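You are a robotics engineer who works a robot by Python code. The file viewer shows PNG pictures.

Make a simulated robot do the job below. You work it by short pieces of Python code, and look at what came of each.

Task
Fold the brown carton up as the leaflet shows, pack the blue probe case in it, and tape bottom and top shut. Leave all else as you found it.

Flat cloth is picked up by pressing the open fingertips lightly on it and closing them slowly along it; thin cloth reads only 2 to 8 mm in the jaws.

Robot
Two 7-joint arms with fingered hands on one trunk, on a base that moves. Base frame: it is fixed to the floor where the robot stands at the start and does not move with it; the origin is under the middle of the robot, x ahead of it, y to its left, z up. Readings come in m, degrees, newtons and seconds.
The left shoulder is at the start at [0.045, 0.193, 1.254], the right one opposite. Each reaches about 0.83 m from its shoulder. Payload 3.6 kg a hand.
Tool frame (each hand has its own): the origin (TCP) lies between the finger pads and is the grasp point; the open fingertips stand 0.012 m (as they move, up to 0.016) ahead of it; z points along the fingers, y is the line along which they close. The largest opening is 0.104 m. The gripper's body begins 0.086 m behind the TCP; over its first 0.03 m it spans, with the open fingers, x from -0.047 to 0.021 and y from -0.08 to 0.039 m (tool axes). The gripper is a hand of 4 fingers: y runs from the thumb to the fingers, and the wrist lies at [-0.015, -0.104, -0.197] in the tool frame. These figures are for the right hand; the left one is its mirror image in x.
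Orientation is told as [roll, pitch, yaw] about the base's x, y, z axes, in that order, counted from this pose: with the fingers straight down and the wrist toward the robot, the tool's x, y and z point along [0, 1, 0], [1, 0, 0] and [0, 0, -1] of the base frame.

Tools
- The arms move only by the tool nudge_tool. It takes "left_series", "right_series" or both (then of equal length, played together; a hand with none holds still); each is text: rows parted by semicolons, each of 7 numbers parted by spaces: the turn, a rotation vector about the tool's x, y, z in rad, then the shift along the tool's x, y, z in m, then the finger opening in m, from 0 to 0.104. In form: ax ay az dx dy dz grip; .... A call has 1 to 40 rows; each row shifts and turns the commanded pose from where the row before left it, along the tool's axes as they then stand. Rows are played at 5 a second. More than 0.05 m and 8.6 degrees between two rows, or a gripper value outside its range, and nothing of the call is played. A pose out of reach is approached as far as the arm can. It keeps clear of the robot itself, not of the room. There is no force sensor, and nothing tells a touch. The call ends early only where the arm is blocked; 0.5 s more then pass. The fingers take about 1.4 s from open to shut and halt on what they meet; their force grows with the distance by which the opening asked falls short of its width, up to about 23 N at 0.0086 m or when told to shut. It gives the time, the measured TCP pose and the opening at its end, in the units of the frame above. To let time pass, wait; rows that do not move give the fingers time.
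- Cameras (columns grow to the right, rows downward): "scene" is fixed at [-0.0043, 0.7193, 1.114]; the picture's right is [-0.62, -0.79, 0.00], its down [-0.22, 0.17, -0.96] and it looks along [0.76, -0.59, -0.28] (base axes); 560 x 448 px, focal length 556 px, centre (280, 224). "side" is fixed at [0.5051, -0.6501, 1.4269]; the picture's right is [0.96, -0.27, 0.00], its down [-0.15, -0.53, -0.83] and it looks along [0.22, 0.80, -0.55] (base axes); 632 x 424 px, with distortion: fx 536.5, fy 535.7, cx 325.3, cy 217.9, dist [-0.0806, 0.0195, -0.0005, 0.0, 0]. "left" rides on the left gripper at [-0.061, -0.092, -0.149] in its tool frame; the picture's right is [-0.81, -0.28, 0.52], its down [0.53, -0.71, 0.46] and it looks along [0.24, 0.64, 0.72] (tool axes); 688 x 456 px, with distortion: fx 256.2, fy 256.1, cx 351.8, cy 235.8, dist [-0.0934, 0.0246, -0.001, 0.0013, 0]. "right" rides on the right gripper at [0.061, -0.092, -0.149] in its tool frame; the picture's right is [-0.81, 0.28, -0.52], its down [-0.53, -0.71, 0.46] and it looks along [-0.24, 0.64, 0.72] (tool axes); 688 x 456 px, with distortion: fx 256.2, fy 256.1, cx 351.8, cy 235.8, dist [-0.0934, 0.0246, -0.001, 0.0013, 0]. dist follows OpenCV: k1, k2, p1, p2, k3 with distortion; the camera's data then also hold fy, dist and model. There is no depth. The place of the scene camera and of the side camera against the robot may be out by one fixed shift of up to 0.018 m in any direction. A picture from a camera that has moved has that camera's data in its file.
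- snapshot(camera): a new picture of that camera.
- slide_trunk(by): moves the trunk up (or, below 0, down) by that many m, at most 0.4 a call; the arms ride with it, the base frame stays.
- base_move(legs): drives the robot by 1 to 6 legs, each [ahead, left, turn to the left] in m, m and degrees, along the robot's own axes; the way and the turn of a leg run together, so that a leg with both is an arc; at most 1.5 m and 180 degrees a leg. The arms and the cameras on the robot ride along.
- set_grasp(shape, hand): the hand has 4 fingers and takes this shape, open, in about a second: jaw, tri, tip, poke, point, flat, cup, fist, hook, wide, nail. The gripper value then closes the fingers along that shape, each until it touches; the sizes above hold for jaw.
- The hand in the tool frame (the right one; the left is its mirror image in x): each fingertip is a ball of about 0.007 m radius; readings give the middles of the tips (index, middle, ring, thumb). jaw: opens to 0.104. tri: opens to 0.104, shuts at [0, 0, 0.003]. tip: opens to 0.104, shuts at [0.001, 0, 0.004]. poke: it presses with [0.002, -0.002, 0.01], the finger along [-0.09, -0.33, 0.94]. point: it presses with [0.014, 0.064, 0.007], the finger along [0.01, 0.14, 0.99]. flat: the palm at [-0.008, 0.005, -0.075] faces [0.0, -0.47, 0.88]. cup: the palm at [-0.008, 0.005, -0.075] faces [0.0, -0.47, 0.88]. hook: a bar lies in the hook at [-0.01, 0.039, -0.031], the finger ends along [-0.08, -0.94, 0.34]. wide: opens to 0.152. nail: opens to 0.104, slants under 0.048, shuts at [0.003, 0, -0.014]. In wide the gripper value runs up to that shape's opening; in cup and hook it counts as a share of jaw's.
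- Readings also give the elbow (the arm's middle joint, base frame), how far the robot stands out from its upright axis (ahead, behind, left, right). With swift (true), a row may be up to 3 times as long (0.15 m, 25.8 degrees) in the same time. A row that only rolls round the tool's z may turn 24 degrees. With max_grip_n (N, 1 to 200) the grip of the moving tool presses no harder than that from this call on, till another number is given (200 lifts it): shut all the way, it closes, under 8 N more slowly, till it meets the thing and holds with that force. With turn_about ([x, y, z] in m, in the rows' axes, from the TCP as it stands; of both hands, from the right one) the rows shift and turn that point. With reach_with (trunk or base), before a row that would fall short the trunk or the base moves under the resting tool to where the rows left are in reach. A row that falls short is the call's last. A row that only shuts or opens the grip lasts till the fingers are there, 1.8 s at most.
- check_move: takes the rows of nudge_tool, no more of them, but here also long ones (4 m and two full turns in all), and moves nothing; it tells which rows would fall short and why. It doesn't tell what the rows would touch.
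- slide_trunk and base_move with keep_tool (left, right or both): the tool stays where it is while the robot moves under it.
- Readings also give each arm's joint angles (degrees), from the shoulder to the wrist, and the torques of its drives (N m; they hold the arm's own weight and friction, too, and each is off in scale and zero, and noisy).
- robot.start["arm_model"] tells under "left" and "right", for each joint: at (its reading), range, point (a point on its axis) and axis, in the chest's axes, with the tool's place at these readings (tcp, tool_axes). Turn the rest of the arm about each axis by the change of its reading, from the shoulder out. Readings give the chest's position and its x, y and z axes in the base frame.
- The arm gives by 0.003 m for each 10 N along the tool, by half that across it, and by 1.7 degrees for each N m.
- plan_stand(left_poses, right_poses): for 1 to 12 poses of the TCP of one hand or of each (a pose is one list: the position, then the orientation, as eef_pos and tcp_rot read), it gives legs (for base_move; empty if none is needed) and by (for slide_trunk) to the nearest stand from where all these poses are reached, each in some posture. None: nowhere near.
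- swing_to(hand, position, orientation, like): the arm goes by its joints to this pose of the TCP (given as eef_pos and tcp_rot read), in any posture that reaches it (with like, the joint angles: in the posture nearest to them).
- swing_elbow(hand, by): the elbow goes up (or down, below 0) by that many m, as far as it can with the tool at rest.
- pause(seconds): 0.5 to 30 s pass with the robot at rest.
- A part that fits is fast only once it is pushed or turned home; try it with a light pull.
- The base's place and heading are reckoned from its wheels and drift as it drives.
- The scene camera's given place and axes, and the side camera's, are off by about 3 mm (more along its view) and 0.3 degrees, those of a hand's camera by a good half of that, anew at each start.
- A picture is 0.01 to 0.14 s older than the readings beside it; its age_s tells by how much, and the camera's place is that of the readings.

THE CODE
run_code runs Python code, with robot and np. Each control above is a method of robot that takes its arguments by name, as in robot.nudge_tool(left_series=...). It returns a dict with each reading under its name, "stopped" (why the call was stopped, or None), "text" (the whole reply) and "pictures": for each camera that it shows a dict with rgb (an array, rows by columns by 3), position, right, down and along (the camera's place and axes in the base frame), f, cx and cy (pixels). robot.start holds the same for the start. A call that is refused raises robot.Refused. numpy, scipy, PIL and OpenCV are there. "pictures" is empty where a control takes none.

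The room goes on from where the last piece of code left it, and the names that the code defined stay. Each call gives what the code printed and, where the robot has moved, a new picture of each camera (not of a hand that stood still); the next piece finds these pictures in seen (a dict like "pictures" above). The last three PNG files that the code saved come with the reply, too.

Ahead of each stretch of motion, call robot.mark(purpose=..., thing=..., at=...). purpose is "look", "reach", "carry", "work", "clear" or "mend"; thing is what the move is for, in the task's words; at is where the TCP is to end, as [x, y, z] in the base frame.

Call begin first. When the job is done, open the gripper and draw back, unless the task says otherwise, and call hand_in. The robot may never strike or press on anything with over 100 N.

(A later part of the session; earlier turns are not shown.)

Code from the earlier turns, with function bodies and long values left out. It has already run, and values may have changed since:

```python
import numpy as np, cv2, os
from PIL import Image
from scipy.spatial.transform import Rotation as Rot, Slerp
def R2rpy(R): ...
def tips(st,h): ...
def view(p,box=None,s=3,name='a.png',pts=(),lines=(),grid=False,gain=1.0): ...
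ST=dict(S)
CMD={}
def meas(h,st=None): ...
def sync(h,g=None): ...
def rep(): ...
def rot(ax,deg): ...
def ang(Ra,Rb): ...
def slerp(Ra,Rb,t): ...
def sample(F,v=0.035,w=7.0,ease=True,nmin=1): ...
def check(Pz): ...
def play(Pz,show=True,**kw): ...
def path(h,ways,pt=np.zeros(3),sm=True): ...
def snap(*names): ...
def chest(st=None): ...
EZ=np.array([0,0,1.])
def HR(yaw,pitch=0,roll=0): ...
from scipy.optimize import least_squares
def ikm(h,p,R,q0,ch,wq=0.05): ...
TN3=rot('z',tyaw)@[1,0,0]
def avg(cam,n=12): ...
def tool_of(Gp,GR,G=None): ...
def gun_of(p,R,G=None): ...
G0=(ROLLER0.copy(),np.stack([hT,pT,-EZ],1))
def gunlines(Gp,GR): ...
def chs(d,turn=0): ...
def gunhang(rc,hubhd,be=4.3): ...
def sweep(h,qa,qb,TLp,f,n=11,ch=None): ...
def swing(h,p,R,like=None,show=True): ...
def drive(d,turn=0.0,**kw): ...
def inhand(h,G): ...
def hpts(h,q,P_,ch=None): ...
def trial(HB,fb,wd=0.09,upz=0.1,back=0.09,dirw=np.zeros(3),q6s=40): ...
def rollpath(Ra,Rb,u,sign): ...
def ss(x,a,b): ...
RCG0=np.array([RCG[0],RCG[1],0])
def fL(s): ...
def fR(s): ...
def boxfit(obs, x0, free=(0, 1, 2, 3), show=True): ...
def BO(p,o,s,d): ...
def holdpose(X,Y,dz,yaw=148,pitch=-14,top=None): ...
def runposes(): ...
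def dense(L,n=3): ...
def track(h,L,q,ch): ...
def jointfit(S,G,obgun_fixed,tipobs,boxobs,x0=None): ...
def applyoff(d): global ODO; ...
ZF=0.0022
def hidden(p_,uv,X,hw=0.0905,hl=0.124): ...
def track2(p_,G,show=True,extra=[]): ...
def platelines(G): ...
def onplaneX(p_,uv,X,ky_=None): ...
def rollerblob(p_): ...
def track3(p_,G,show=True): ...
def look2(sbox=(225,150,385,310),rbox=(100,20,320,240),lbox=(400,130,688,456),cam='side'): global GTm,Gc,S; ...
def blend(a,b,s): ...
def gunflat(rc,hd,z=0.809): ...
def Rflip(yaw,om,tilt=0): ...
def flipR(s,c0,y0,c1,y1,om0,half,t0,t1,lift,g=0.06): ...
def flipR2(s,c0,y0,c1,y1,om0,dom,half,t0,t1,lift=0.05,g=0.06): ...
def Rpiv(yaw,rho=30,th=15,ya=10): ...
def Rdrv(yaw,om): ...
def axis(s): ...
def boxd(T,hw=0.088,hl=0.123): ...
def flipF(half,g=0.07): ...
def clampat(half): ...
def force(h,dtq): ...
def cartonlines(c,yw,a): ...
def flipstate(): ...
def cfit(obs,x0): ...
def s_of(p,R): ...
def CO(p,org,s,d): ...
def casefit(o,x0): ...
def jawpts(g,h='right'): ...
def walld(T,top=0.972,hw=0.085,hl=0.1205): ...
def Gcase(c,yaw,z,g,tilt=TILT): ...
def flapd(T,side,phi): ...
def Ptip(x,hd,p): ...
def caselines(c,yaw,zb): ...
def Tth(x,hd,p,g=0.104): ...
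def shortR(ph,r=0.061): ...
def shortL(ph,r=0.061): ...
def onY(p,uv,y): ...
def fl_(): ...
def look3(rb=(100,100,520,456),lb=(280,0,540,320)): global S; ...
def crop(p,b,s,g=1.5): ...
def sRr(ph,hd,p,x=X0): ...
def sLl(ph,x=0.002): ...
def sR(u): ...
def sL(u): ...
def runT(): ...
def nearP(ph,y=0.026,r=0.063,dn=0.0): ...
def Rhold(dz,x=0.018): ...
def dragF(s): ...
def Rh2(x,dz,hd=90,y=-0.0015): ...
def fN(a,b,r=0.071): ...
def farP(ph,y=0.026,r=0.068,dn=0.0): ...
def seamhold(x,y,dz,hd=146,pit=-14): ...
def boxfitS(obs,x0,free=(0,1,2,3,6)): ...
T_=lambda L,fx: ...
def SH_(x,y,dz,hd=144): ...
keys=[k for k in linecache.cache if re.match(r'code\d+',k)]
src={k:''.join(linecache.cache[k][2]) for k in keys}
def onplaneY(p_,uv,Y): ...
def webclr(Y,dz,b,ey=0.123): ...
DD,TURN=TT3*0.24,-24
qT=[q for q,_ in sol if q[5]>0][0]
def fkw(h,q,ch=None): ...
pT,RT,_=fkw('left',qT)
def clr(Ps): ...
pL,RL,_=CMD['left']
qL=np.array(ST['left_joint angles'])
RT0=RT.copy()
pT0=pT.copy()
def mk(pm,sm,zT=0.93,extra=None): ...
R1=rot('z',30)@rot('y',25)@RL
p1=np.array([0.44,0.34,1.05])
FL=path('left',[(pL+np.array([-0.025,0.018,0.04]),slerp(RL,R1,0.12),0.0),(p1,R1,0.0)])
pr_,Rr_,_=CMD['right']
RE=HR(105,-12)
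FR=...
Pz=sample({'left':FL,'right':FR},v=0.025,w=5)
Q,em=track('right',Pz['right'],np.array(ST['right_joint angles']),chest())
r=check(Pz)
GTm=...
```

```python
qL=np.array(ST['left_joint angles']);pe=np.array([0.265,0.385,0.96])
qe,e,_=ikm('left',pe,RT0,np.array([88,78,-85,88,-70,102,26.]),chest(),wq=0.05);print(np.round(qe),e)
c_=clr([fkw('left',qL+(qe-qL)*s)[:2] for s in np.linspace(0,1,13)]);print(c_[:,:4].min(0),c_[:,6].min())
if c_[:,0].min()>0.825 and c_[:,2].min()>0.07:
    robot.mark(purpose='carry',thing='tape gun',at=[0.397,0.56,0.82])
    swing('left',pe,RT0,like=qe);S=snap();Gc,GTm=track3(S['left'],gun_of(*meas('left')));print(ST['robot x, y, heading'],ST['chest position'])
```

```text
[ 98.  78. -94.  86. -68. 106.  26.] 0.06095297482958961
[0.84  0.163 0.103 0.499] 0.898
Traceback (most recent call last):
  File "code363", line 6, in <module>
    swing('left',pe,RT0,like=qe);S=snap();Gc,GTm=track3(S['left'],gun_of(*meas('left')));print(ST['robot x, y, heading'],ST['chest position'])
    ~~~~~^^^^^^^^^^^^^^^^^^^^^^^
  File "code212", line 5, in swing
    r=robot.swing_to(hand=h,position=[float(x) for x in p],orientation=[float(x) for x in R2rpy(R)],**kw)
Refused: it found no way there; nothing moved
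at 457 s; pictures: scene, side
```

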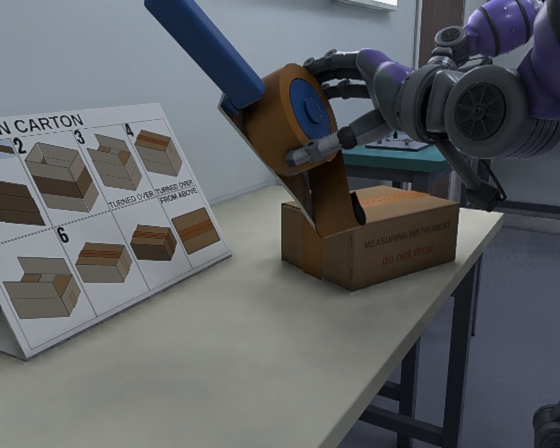

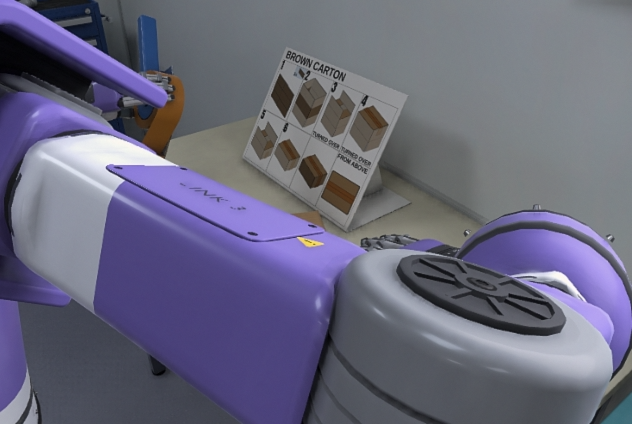

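```python
GinT=GTm
qs=qL+(qe-qL)*0.86;ps,Rs,_=fkw('left',qs);print(np.round(qs),np.round(ps,3),np.round(R2rpy(Rs),1))
c_=clr([fkw('left',qL+(qs-qL)*s)[:2] for s in np.linspace(0,1,13)]);print(c_[:,:4].min(0),c_[:,6].min())
cb=clr([fkw('left',qs,chs(DD*s,TURN*s))[:2] for s in np.linspace(0,1,6)]);print(cb)
if c_[:,0].min()>0.825 and c_[:,2].min()>0.07 and cb[:,1:3].min()>0.04:
    swing('left',ps,Rs,like=qs);S=snap();Gc,GTm=track3(S['left'],gun_of(*meas('left')));print(ST['robot x, y, heading'],ST['chest position'])
```

```text
[ 97.  80. -97.  91. -76.  86.  41.] [0.284 0.417 0.921] [   2.5   15.2 -110.6]
[0.838 0.175 0.103 0.499] 0.898
[[0.872 0.213 0.202 0.558 0.284 0.417 0.921]
 [0.872 0.23  0.168 0.6   0.313 0.456 0.921]
 [0.872 0.247 0.138 0.638 0.34  0.491 0.921]
 [0.872 0.263 0.112 0.672 0.367 0.523 0.921]
 [0.872 0.277 0.089 0.703 0.393 0.55  0.921]
 [0.872 0.288 0.07  0.731 0.417 0.574 0.921]]
Traceback (most recent call last):
  File "code364", line 6, in <module>
    swing('left',ps,Rs,like=qs);S=snap();Gc,GTm=track3(S['left'],gun_of(*meas('left')));print(ST['robot x, y, heading'],ST['chest position'])
    ~~~~~^^^^^^^^^^^^^^^^^^^^^^
  File "code212", line 5, in swing
    r=robot.swing_to(hand=h,position=[float(x) for x in p],orientation=[float(x) for x in R2rpy(R)],**kw)
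Refused: it found no way there; nothing moved
at 457 s; pictures: scene, side
```

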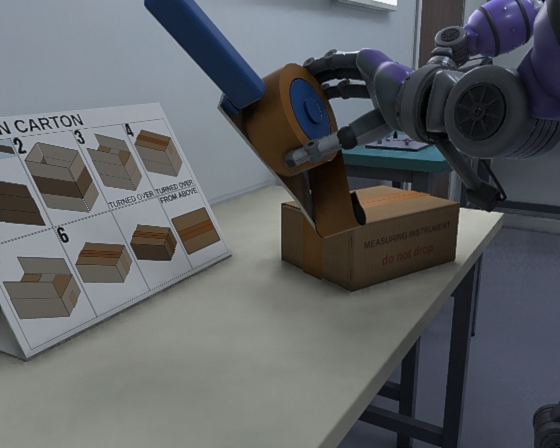

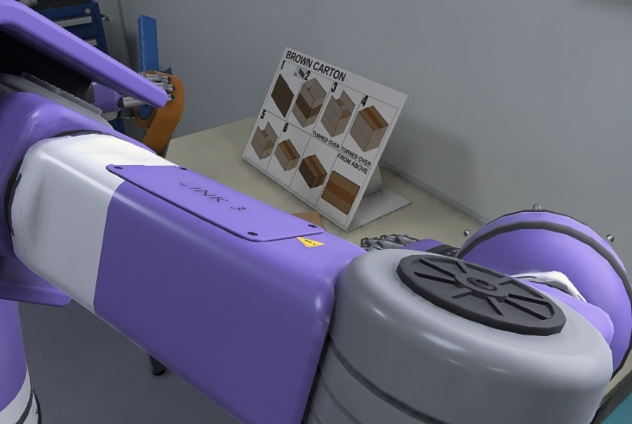

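```python
pL,RL,_=CMD['left'];p0,R0,_=fkw('left',qL);dp0=pL-p0;dR0=RL@R0.T
def FJ(qa,qb):
    def f(s):
        p,R,_=fkw('left',qa+(qb-qa)*s);w=1-s
        return (p+dp0*w,slerp(np.eye(3),dR0,w)@R,0.0)
    return f
print(np.round(dp0,4),ang(dR0,np.eye(3)))
Pz=sample({'left':FJ(qL,qe)},v=0.03,w=7);Q,em=track('left',Pz['left'],qL,chest());print(np.round(Q[::3]).astype(int).tolist(),em)
r=check(Pz)
r=check({'left':Pz['left']+[(pT0-EZ*0.1,RT0,0.0)]})
print([k for k in keys if 'swing(' in src[k]])
```

```text
[ 0.0006 -0.0007 -0.0007] 0.2878334512004703
[[92, 96, -113, 121, -118, -35, 131], [94, 94, -112, 116, -110, -17, 117], [100, 91, -115, 112, -114, 3, 113], [102, 89, -113, 106, -99, 23, 90], [104, 86, -112, 101, -90, 44, 73], [106, 83, -111, 96, -82, 64, 57], [108, 80, -110, 91, -74, 83, 41], [110, 78, -110, 87, -67, 100, 27]] 0.08281891411755539
23 rows; check: every row is in reach
left fingertips at the last pose, as now bent (base frame): [[0.224, 0.341, 0.962], [0.238, 0.331, 0.96], [0.252, 0.324, 0.965], [0.297, 0.431, 0.96]]
24 rows; check: every row is in reach
left fingertips at the last pose, as now bent (base frame): [[0.23, 0.352, 0.82], [0.244, 0.342, 0.818], [0.259, 0.336, 0.823], [0.304, 0.442, 0.818]]
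['code212', 'code241', 'code273', 'code287', 'code288', 'code327']
at 457 s; pictures: scene, side
```

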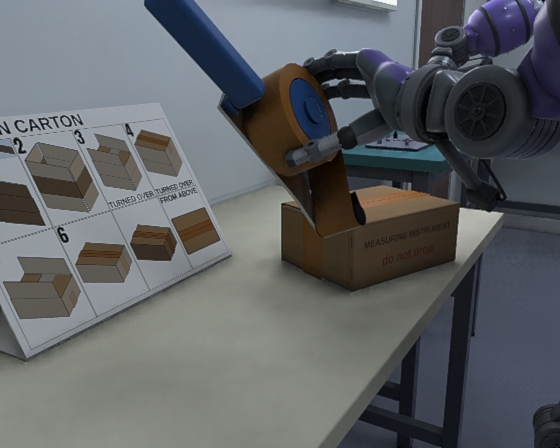

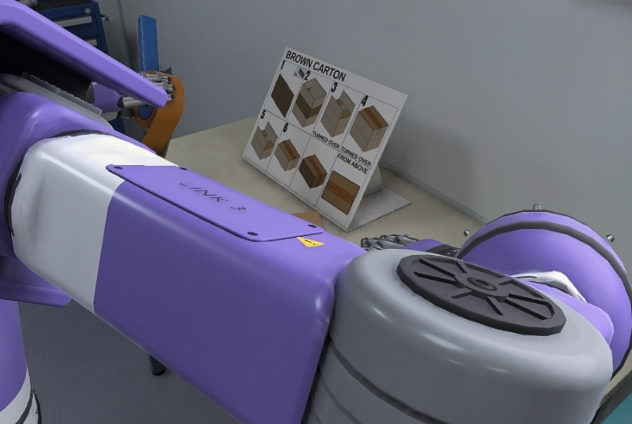

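```python
pe=np.array([0.262,0.385,0.925])
qe,e,_=ikm('left',pe,RT0,np.array([88,78,-85,88,-70,102,26.]),chest(),wq=0.05)
SS=np.linspace(0,1,25);QQ=[]
for s in SS:
    q=qL+(qe-qL)*s;p,_,_=fkw('left',q);zt=pe[2]+(p0[2]-pe[2])*(1-s)**2.0
    tg=np.array([p[0],p[1],max(zt,p[2]) if s<0.3 else zt])
    def f(d): return np.concatenate([(fkw('left',q+np.r_[d,0,0,0])[0]-tg)*[300,300,1000],d*0.3])
    QQ.append(q+np.r_[least_squares(f,np.zeros(4)).x,0,0,0])
QQ=np.array(QQ)
def FQ(s):
    q=np.array([np.interp(s,SS,QQ[:,j]) for j in range(7)]);p,R,_=fkw('left',q);w=1-s
    return (p+dp0*w,slerp(np.eye(3),dR0,w)@R,0.0)
Pz=sample({'left':FQ},v=0.028,w=6.5);Q,em=track('left',Pz['left'],qL,chest());print(np.round(Q[::3]).astype(int).tolist(),em)
c_=clr([x[:2] for x in Pz['left']]);print(c_[:,:4].min(0),c_[::2,6])
r=check({'left':Pz['left']+[(pT0-EZ*0.1,RT0,0.0)]})
if 'every row' in r['text'] and c_[:,0].min()>0.83 and c_[:,2].min()>0.07:
    robot.mark(purpose='carry',thing='tape gun',at=[0.397,0.56,0.82])
    play(Pz);S=snap();Gc,GTm=track3(S['left'],gun_of(*meas('left')))
```

```text
[[92, 97, -113, 121, -118, -35, 131], [95, 97, -111, 119, -111, -18, 117], [106, 97, -115, 116, -110, 2, 107], [105, 96, -110, 113, -100, 20, 89], [106, 94, -107, 109, -93, 40, 74], [106, 91, -106, 104, -86, 58, 59], [107, 87, -106, 98, -79, 74, 45], [106, 81, -107, 91, -72, 88, 33], [104, 76, -108, 84, -67, 98, 22]] 0.04002186883682281
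[0.874 0.159 0.117 0.509] [1.045 1.026 1.008 0.991 0.975 0.961 0.95  0.941 0.934 0.929 0.927 0.925 0.925]
26 rows; check: every row is in reach
left fingertips at the last pose, as now bent (base frame): [[0.23, 0.353, 0.82], [0.244, 0.342, 0.818], [0.259, 0.336, 0.823], [0.304, 0.442, 0.818]]
t 462.3
left [0.2601 0.3862 0.9288] [   7.    -1.3 -125.7] err mm [-1.9  1.2  3.8] deg [-68.7 -11.6 -29. ] gap 0.1008 q [87.5, 76.6, -87.2, 84.2, -70.9, 103.1, 24.1]
right [ 0.7201 -0.2184  0.97  ] [  0.  -12.  104.8] err mm [0.1 1.6 0. ] deg [ 36.8  64.3 -13.3] gap 0.096 q [73.8, 95.0, -78.3, 109.4, -40.4, 48.4, 94.4]
track 15 6 res 0.75 roller in hand [-126.1   30.   -34.7] roll [-11.    9.1  -6.1] [  4.2 -13.5 -40.4] | roller k [-457.1  380.1  -41.2] axis [-0.884 -0.444] beta -45.3
at 462 s; pictures: scene, left, side
```

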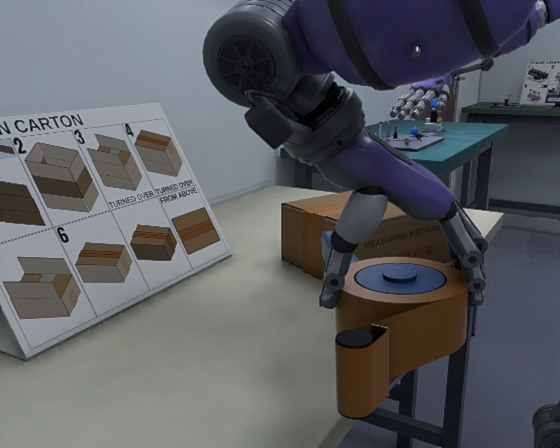

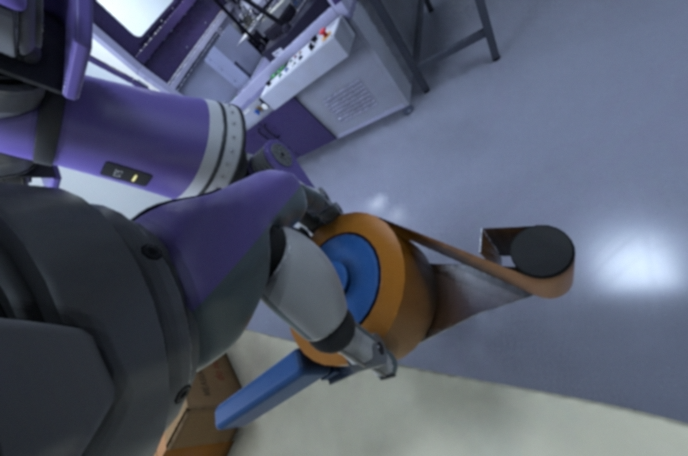

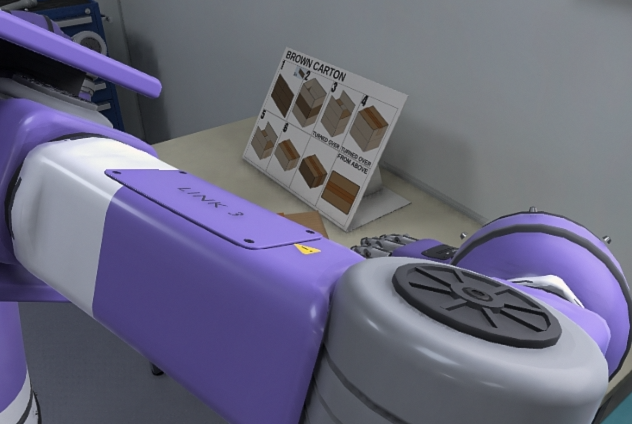

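```python
print([l for k in keys[:6] for l in src[k].split('\n') if l.startswith('R0=') or l.startswith('R0 =')])
R0=np.array([[0,1,0],[1,0,0],[0,0,-1.]]);rep()
Gc,GTm=track3(S['left'],gun_of(*meas('left')));print(ST['chest position'],ST['chest axes'],ST['robot x, y, heading'],ST['stands out'])
qL=np.array(ST['left_joint angles']);qR=np.array(ST['right_joint angles'])
print(clr([fkw('left',qL,chs(DD*s,TURN*s))[:2] for s in np.linspace(0,1,5)]))
for s in(0,0.5,1):
    p,R,pts=fkw('right',qR,chs(DD*s,TURN*s));print(np.round(p,3),'elbow',np.round(pts[3],2),'n %.2f'%(p@TN3))
view(S['scene'],(300,220,520,440),4,'a.png',gain=1.6,lines=[[x+EZ*ZF for x in l] for l in gunlines(*Gc)])
```

```text
['R0=np.array([[0,1,0],[1,0,0],[0,0,-1.]]).T']
t 462.3
left [0.2601 0.3862 0.9288] [   7.    -1.3 -125.7] err mm [-1.9  1.2  3.8] deg [-0.3  0.1 -0.1] gap 0.1008 q [87.5, 76.6, -87.2, 84.2, -70.9, 103.1, 24.1]
right [ 0.7201 -0.2184  0.97  ] [  0.  -12.  104.8] err mm [0.1 1.6 0. ] deg [ 0.  -0.  -0.2] gap 0.096 q [73.8, 95.0, -78.3, 109.4, -40.4, 48.4, 94.4]
track 50 19 res 0.33 roller in hand [-102.3  -50.2   -3.8] roll [ 3.7  4.6 13.1] [ 1.2 -8.5 -3.4] | roller k [-432.5  416.8   34.9] axis [ 0.009 -1.   ] beta -93.3
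[0.2736, -0.1365, 1.2586] [[0.776, 0.5384, -0.3286], [-0.5701, 0.8216, -0.0002], [0.2698, 0.1874, 0.9445]] [0.2509, -0.1529, 34.6] [0.464, 0.26, 0.579, 0.588]
[[0.891 0.16  0.272 0.52  0.261 0.385 0.927]
 [0.891 0.175 0.238 0.57  0.293 0.436 0.927]
 [0.891 0.194 0.208 0.603 0.325 0.481 0.927]
 [0.891 0.213 0.182 0.631 0.355 0.521 0.927]
 [0.891 0.231 0.162 0.655 0.383 0.554 0.927]]
[ 0.72  -0.219  0.969] elbow [ 0.58 -0.54  1.26] n 0.57
[ 0.648 -0.205  0.969] elbow [ 0.45 -0.49  1.26] n 0.51
[ 0.556 -0.185  0.969] elbow [ 0.3  -0.42  1.26] n 0.44
at 462 s; pictures: a.png
```

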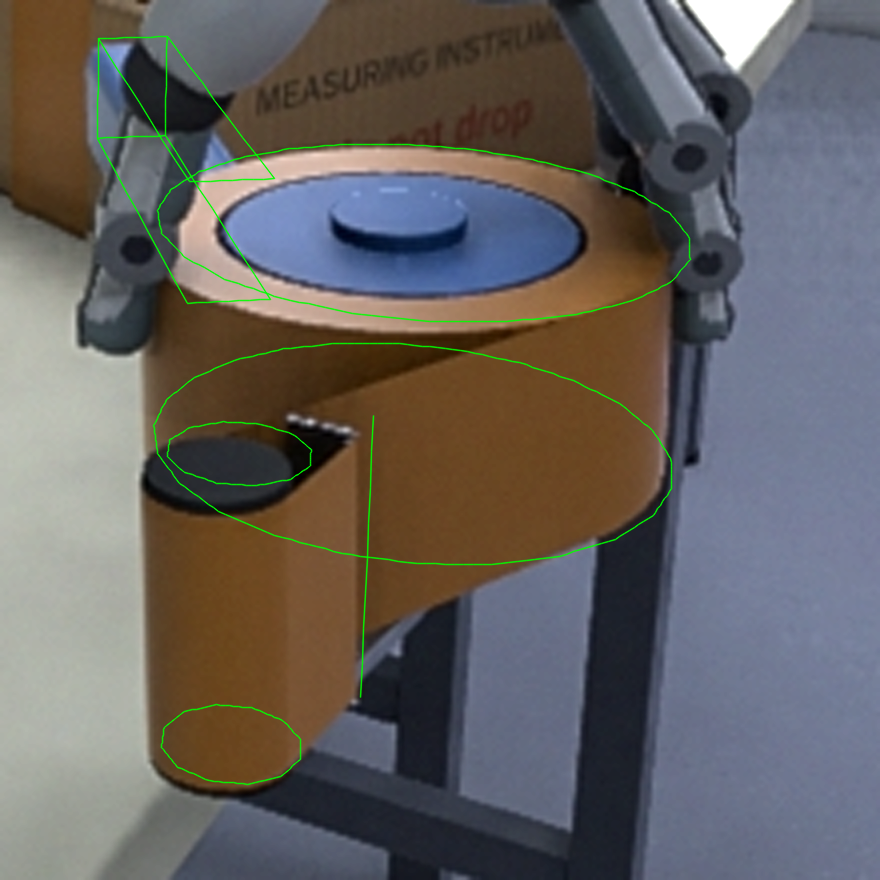

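```python
robot.mark(purpose='carry',thing='tape gun',at=[0.397,0.56,0.82])
r=drive(rot('z',12)@DD,turn=TURN)
S=snap();Gc,GTm=track3(S['left'],gun_of(*meas('left')));print(np.round(Gc[0]+Gc[1]@RCG0,4),np.round(Gc[1],3))
view(S['scene'],(0,200,300,448),3,'a.png',gain=1.6,lines=[[x+EZ*ZF for x in l] for l in gunlines(*Gc)+gunlines(*G0)[:1]])
```

```text
[0.1526, 0.066, 10.6]
t 465.2
left [0.3849 0.5481 0.9279] [   6.8   -1.  -149.9] err mm [ 3.4 -4.8  2.9] deg [ 0.1  0.1 -0.3] gap 0.1 q [87.5, 76.7, -87.1, 84.4, -71.0, 103.0, 24.4]
right [ 0.5539 -0.19    0.9699] [ -0.1 -12.   80.5] err mm [ 0.  -3.9 -0.1] deg [-0.  -0.1 -0.5] gap 0.096 q [73.8, 94.9, -78.2, 109.3, -40.4, 48.5, 94.4]
track 50 20 res 0.40 roller in hand [-102.2  -52.1   -3.2] roll [ 4.   2.6 11.8] [ 1.2 -7.5 -3.4] | roller k [-269.7  601.6   34.1] axis [ 0.011 -1.   ] beta -90.9
[0.3852 0.542  0.9167] [[ 0.553 -0.833 -0.007]
 [-0.833 -0.553  0.011]
 [-0.013 -0.001 -1.   ]]
at 465 s; pictures: scene, right, left, side, a.png
```

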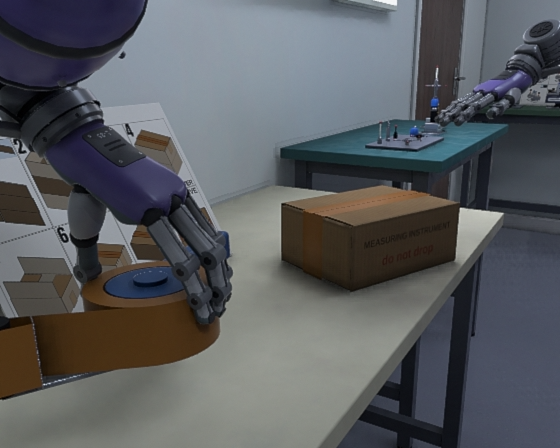

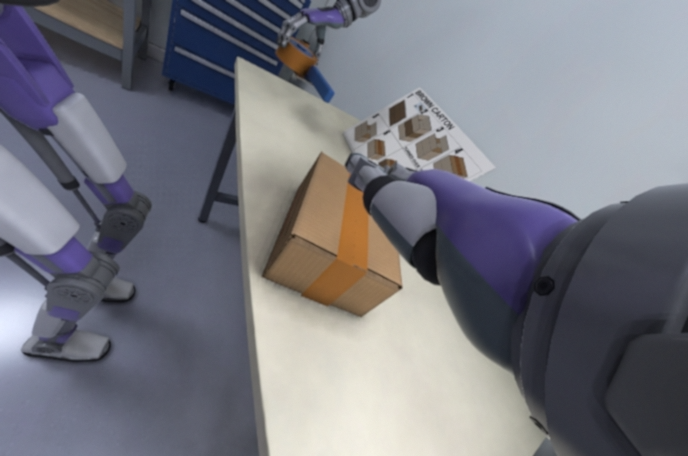

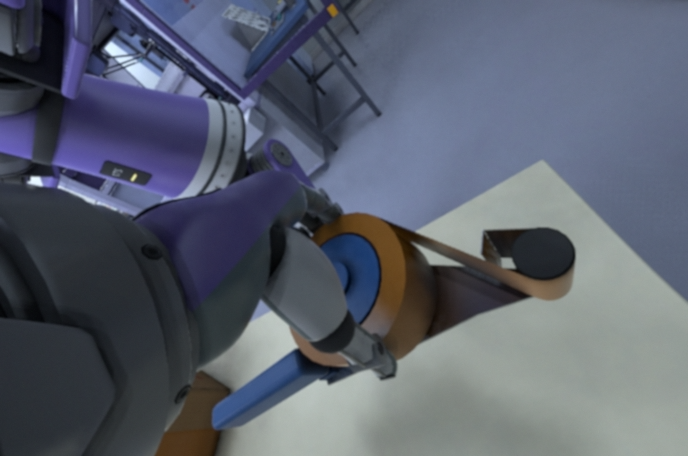

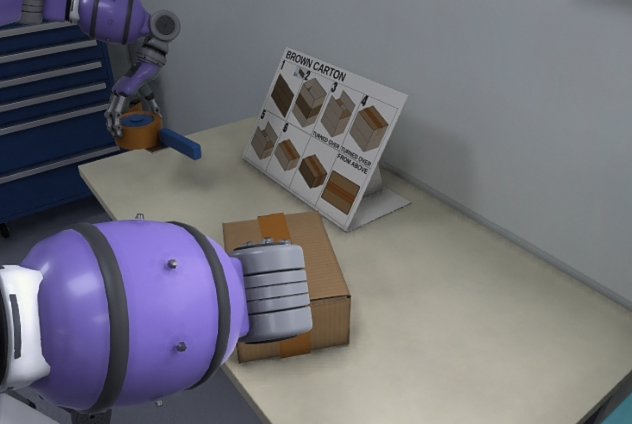

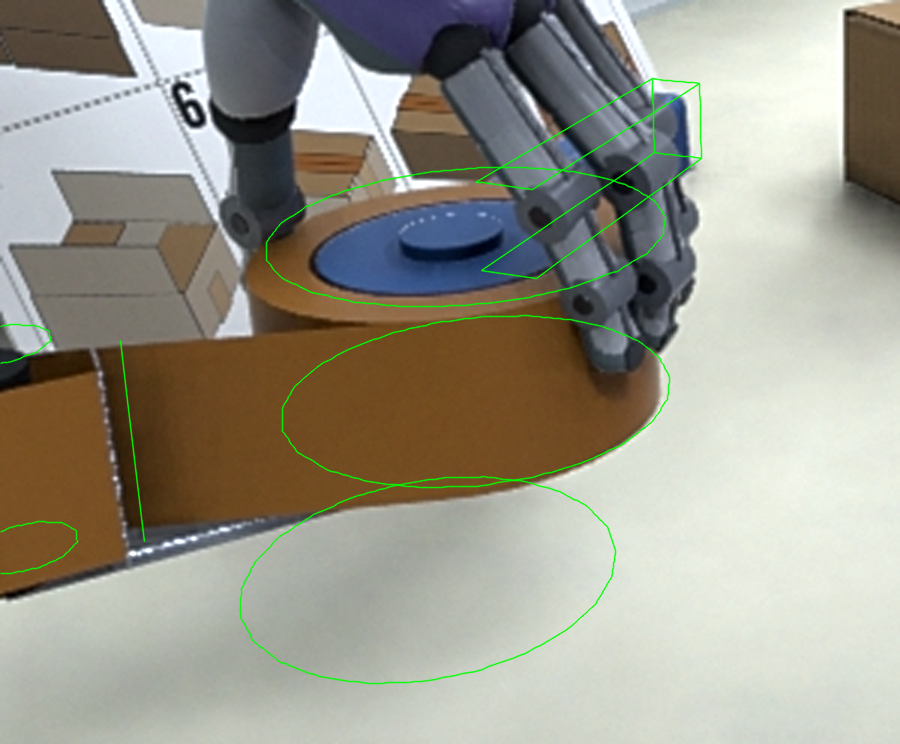

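```python
pm,Rm_=meas('left');CMD['left']=(pm-np.array([-0.00125,0.00187,0.003]),Rm_,0.0);sync('right')
GinT=GTm
pk,Rk=tool_of(*gunflat((0.398,0.550),-56.8,z=0.809));pk=pk-np.array([-0.001,0.0015,0.003])
Pz=sample({'left':path('left',[(pk+EZ*0.045,Rk,0.0),(pk+EZ*0.012,Rk,0.0)])},v=0.022,w=5)
L=Pz['left']+[(pk+EZ*z,Rk,0.0) for z in(0.007,0.003,0.0)]
print(np.round(pk,4),np.round(R2rpy(Rk),1));r=check({'left':L})
if 'every row' in r['text']:
    tq0=np.array(ST['left_joint torques'])
    robot.mark(purpose='carry',thing='tape gun',at=[float(v) for v in pk])
    play({'left':L});S=snap();Gc,GTm=track3(S['left'],gun_of(*meas('left')));print(np.round(Gc[0]+Gc[1]@RCG0,4),np.round(Gc[1],3),tq0,ST['left_joint torques'])
    st0=robot.start['pictures']
    a=np.concatenate([crop(S['scene'],(0,280,300,448),3,1.6),crop(st0['scene'],(0,280,300,448),3,1.6)]);Image.fromarray(a).save('a.png')
    b=np.concatenate([crop(S['side'],(90,120,260,230),5,1.4),crop(st0['side'],(90,120,260,230),5,1.4)]);Image.fromarray(b).save('b.png')
```

```text
[0.3987 0.5547 0.8172] [   7.6   -1.  -150.3]
9 rows; check: every row is in reach
left fingertips at the last pose, as now bent (base frame): [[0.341, 0.534, 0.819], [0.351, 0.518, 0.818], [0.361, 0.506, 0.824], [0.447, 0.585, 0.817]]
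t 467.4
left [0.396  0.5585 0.8228] [   7.4   -0.6 -150.6] err mm [-2.7  3.8  5.6] deg [ 0.3 -0.3 -0.3] gap 0.0998 q [77.0, 65.0, -89.3, 66.1, -73.0, 92.7, 13.1]
right [ 0.5532 -0.1902  0.9703] [ -0.1 -12.   80.5] err mm [-0.7 -0.2  0.4] deg [0. 0. 0.] gap 0.096 q [73.8, 94.8, -78.3, 109.2, -40.4, 48.5, 94.4]
track 32 10 res 0.66 roller in hand [-99.6 -48.1  -0.5] roll [ 6.9  5.7 15.8] [ 1.5 -8.1 -3.9] | roller k [-259.5  608.   -74.1] axis [ 0.016 -1.   ] beta -90.8
[0.3953 0.5479 0.8081] [[ 0.55  -0.835  0.003]
 [-0.835 -0.55   0.016]
 [-0.012 -0.011 -1.   ]] [9.72 5.93 7.53 0.45 0.57 0.93 0.13] [8.9, 6.73, 5.5, -0.03, 0.16, 0.43, 0.07]
at 467 s; pictures: scene, left, side, a.png, b.png
```

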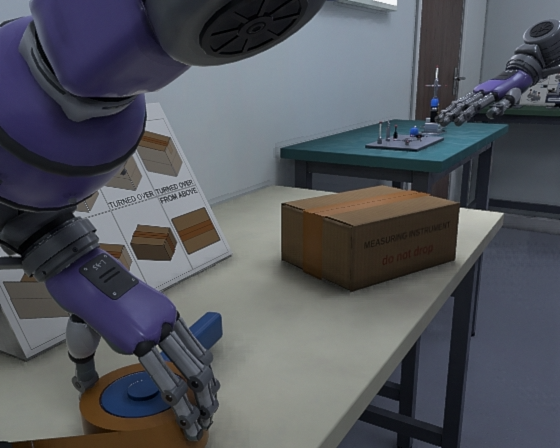

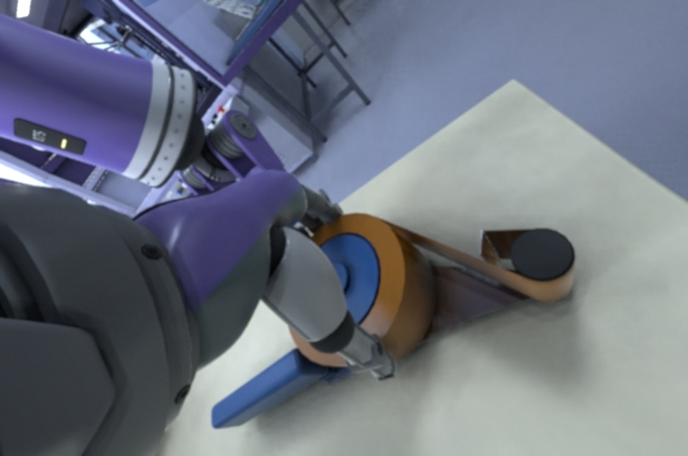

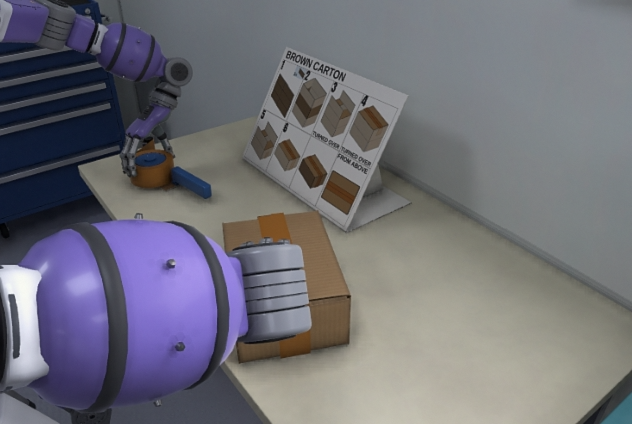

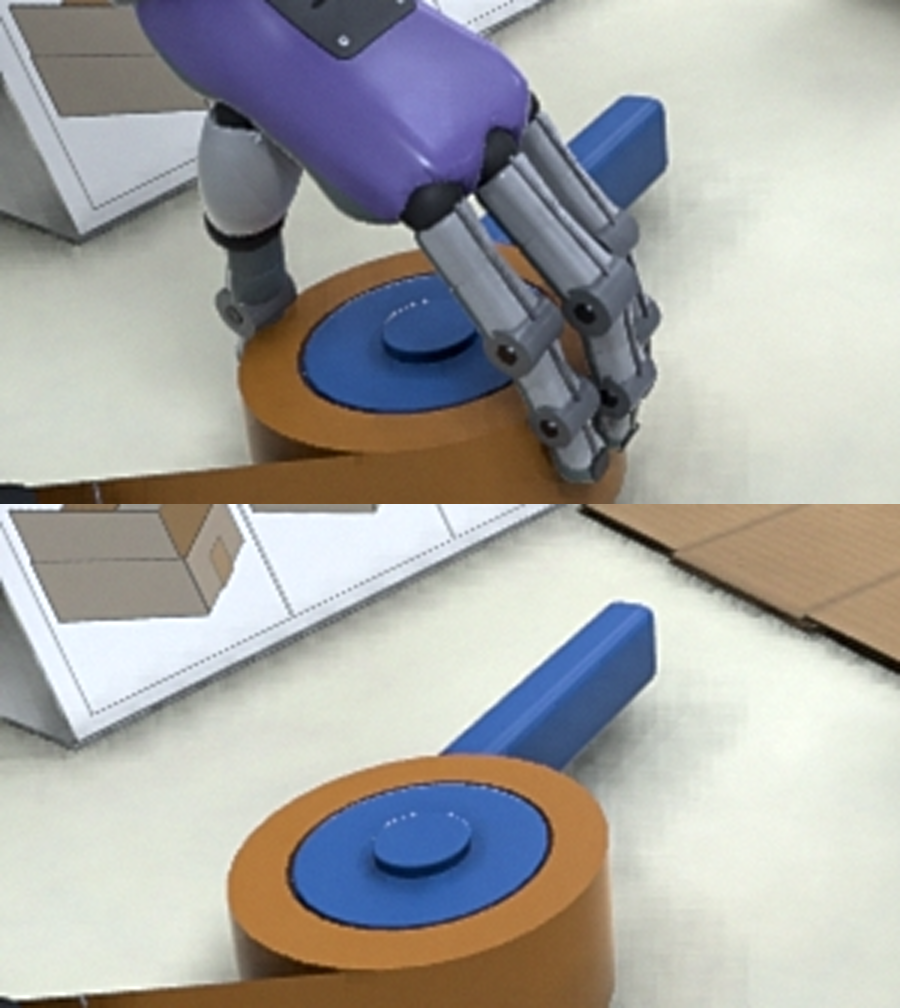

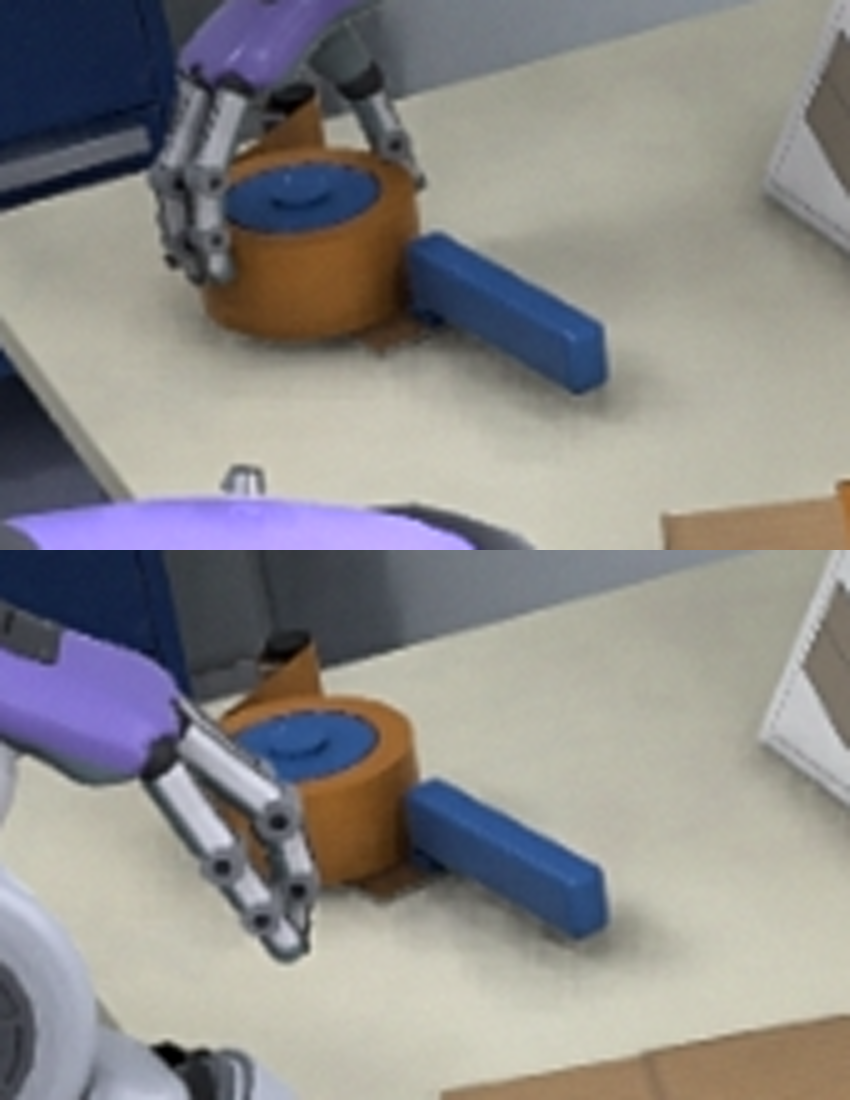

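```python
pc,Rc_,_=CMD['left']
L=[(pc,Rc_,0.138)]
CM=CMD['left'];CMD['left']=(pc,Rc_,0.138)
Re_=rot('z',25)@Rc_@rot('x',0)
Pz=sample({'left':path('left',[(pc+EZ*0.05,Rc_,0.138),(pc+np.array([-0.025,-0.015,0.09]),slerp(Rc_,Re_,0.3),0.138),(np.array([0.29,0.50,0.94]),Re_,0.138)])},v=0.028,w=6)
CMD['left']=CM
Q,em=track('left',Pz['left'],np.array(ST['left_joint angles']),chest());print(np.round(Q[::2]).astype(int).tolist(),em)
r=check({'left':L+Pz['left']})
if 'every row' in r['text']:
    robot.mark(purpose='clear',thing='tape gun',at=[0.29,0.50,0.94])
    play({'left':L+Pz['left']});S=snap()
    a=np.concatenate([crop(S['scene'],(0,280,300,448),3,1.6),crop(st0['scene'],(0,280,300,448),3,1.6)]);Image.fromarray(a).save('a.png')
    view(avg('scene',8),(270,175,470,300),6,'b.png',gain=1.6);view(avg('right',8),(250,140,420,330),6,'c.png',gain=1.3)
```

```text
[[78, 66, -89, 67, -73, 94, 14], [82, 73, -87, 79, -71, 97, 22], [82, 85, -86, 93, -65, 93, 33], [81, 97, -88, 106, -61, 86, 41]] 0.0020620882251562926
9 rows; check: every row is in reach
left fingertips at the last pose, as now bent (base frame): [[0.248, 0.458, 0.942], [0.263, 0.447, 0.941], [0.277, 0.441, 0.947], [0.322, 0.548, 0.94]]
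t 470.9
left [0.2882 0.5033 0.9436] [   7.5   -1.2 -125.2] err mm [-1.8  3.3  3.6] deg [-0.1  0.2  0.1] gap 0.1405 q [84.5, 99.8, -91.9, 108.3, -60.4, 85.0, 42.0]
right [ 0.5532 -0.19    0.9699] [  0.  -12.   80.5] err mm [-0.7  0.   0. ] deg [0.  0.1 0. ] gap 0.096 q [73.4, 94.3, -78.7, 108.7, -40.4, 48.3, 94.1]
0.6901687472157514
5.514524275539271
at 471 s; pictures: scene, left, side, a.png, b.png, c.png
```

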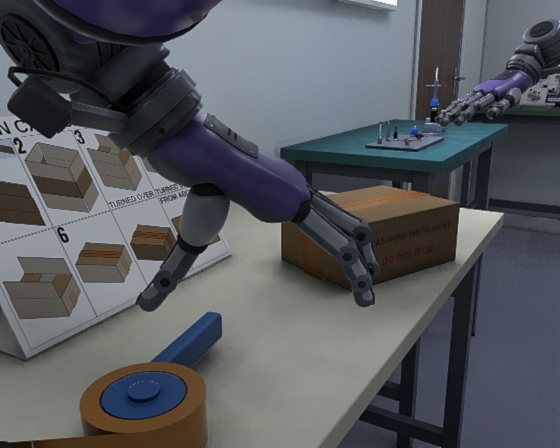

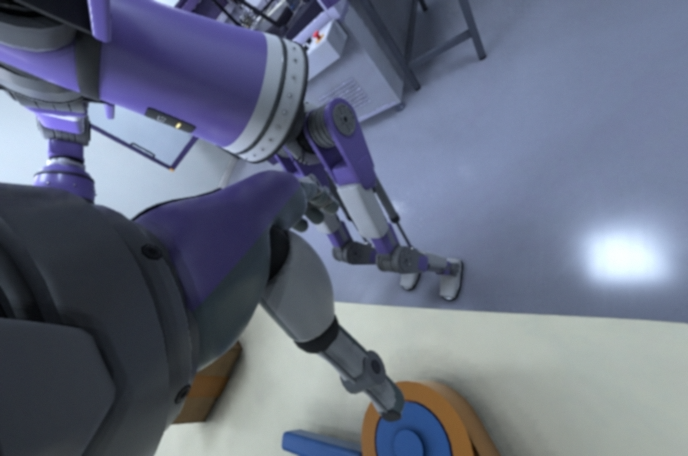

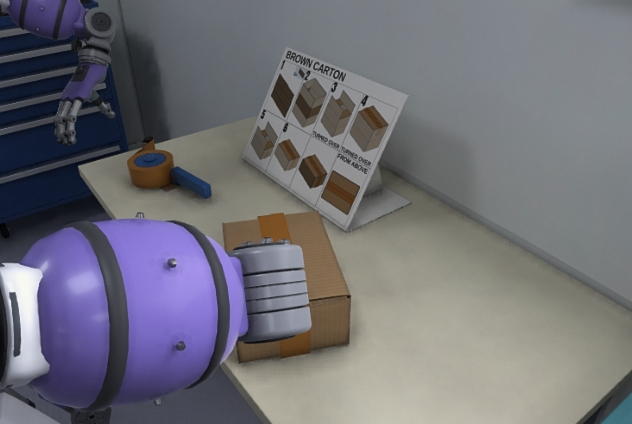

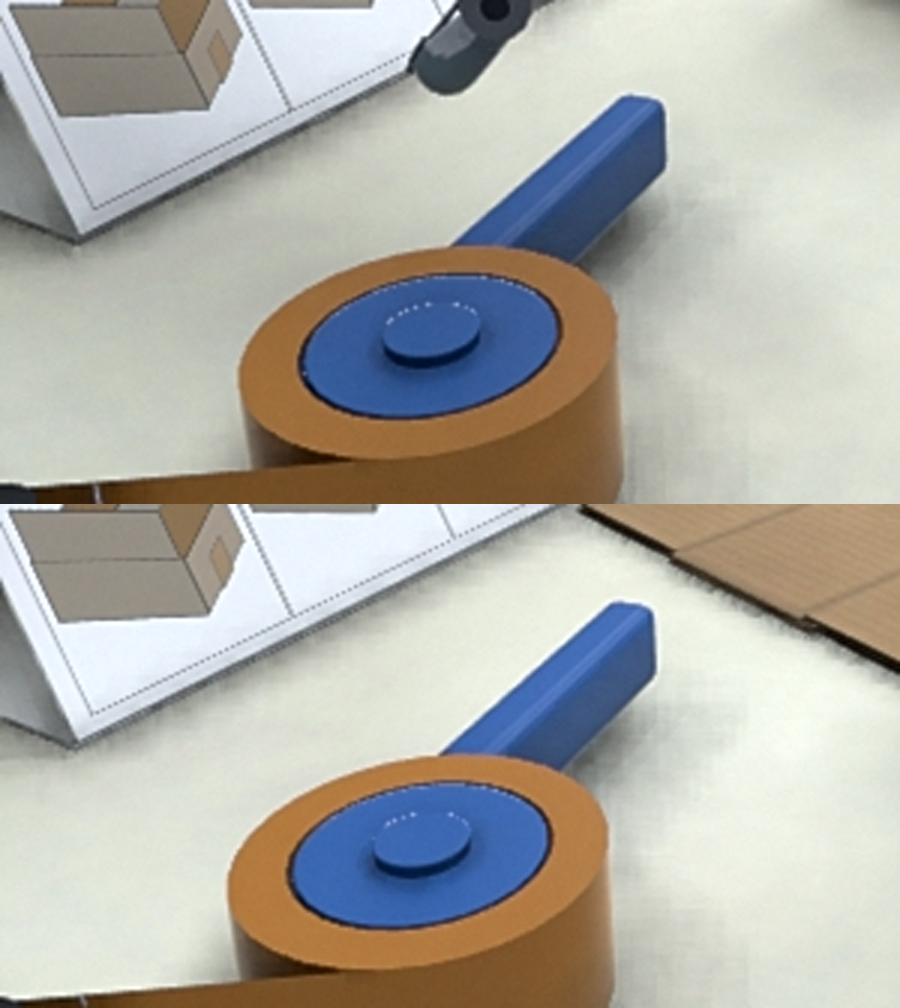

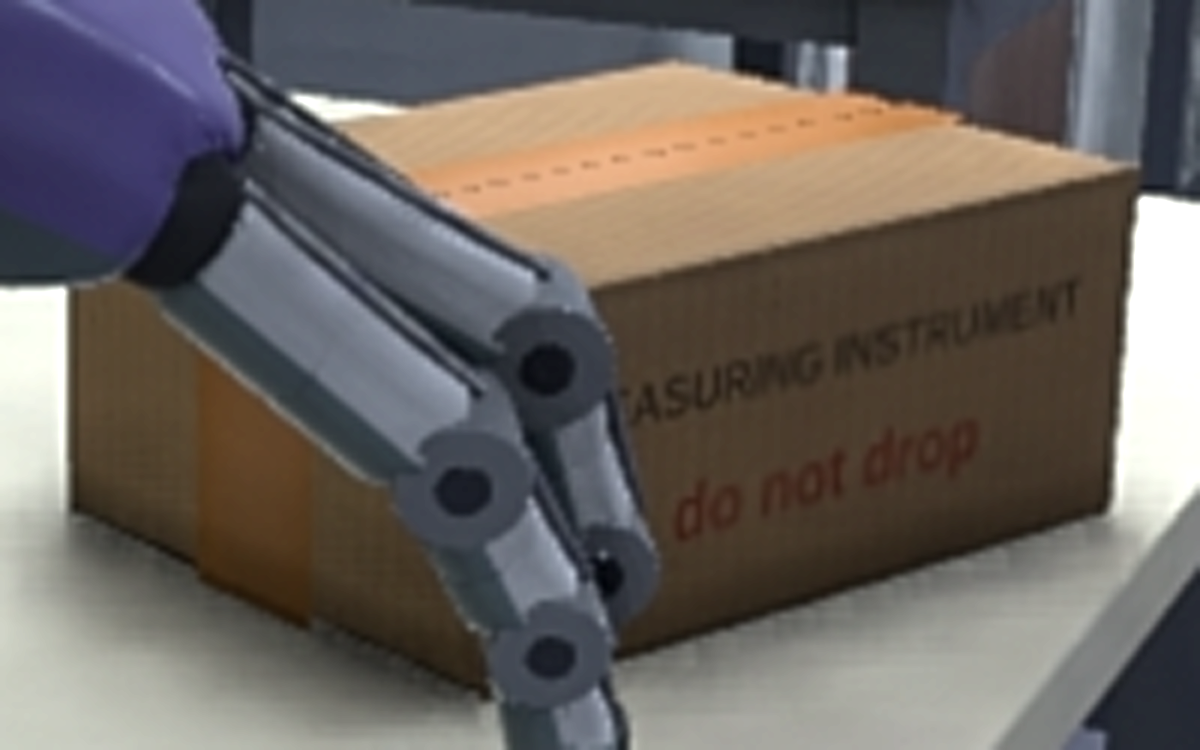

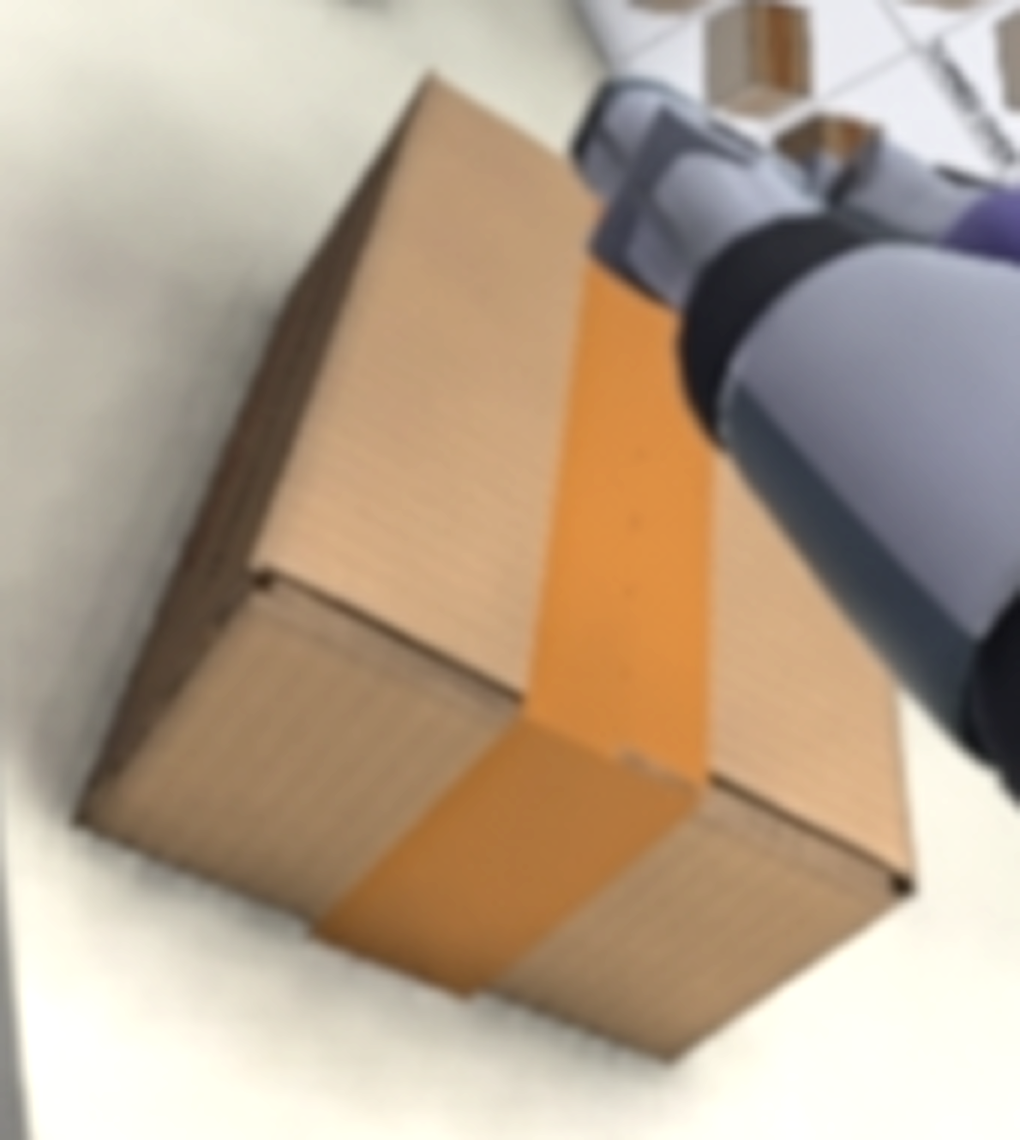

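```python
S=snap()
Image.fromarray(np.concatenate([crop(st0['side'],(0,0,632,424),1.5,1.3),crop(S['side'],(0,0,632,424),1.5,1.3)])).save('a.png')
Image.fromarray(np.concatenate([crop(st0['scene'],(0,0,560,448),1.5,1.4),crop(S['scene'],(0,0,560,448),1.5,1.4)])).save('b.png')
print(np.round(tips(ST,'left'),3).tolist(),np.round(tips(ST,'right'),3).tolist())
```

```text
[[0.239, 0.446, 0.953], [0.253, 0.436, 0.953], [0.266, 0.427, 0.959], [0.332, 0.567, 0.951]] [[0.557, -0.1, 1.013], [0.58, -0.093, 1.011], [0.601, -0.106, 1.014], [0.519, -0.139, 1.027]]
at 471 s; pictures: a.png, b.png
```

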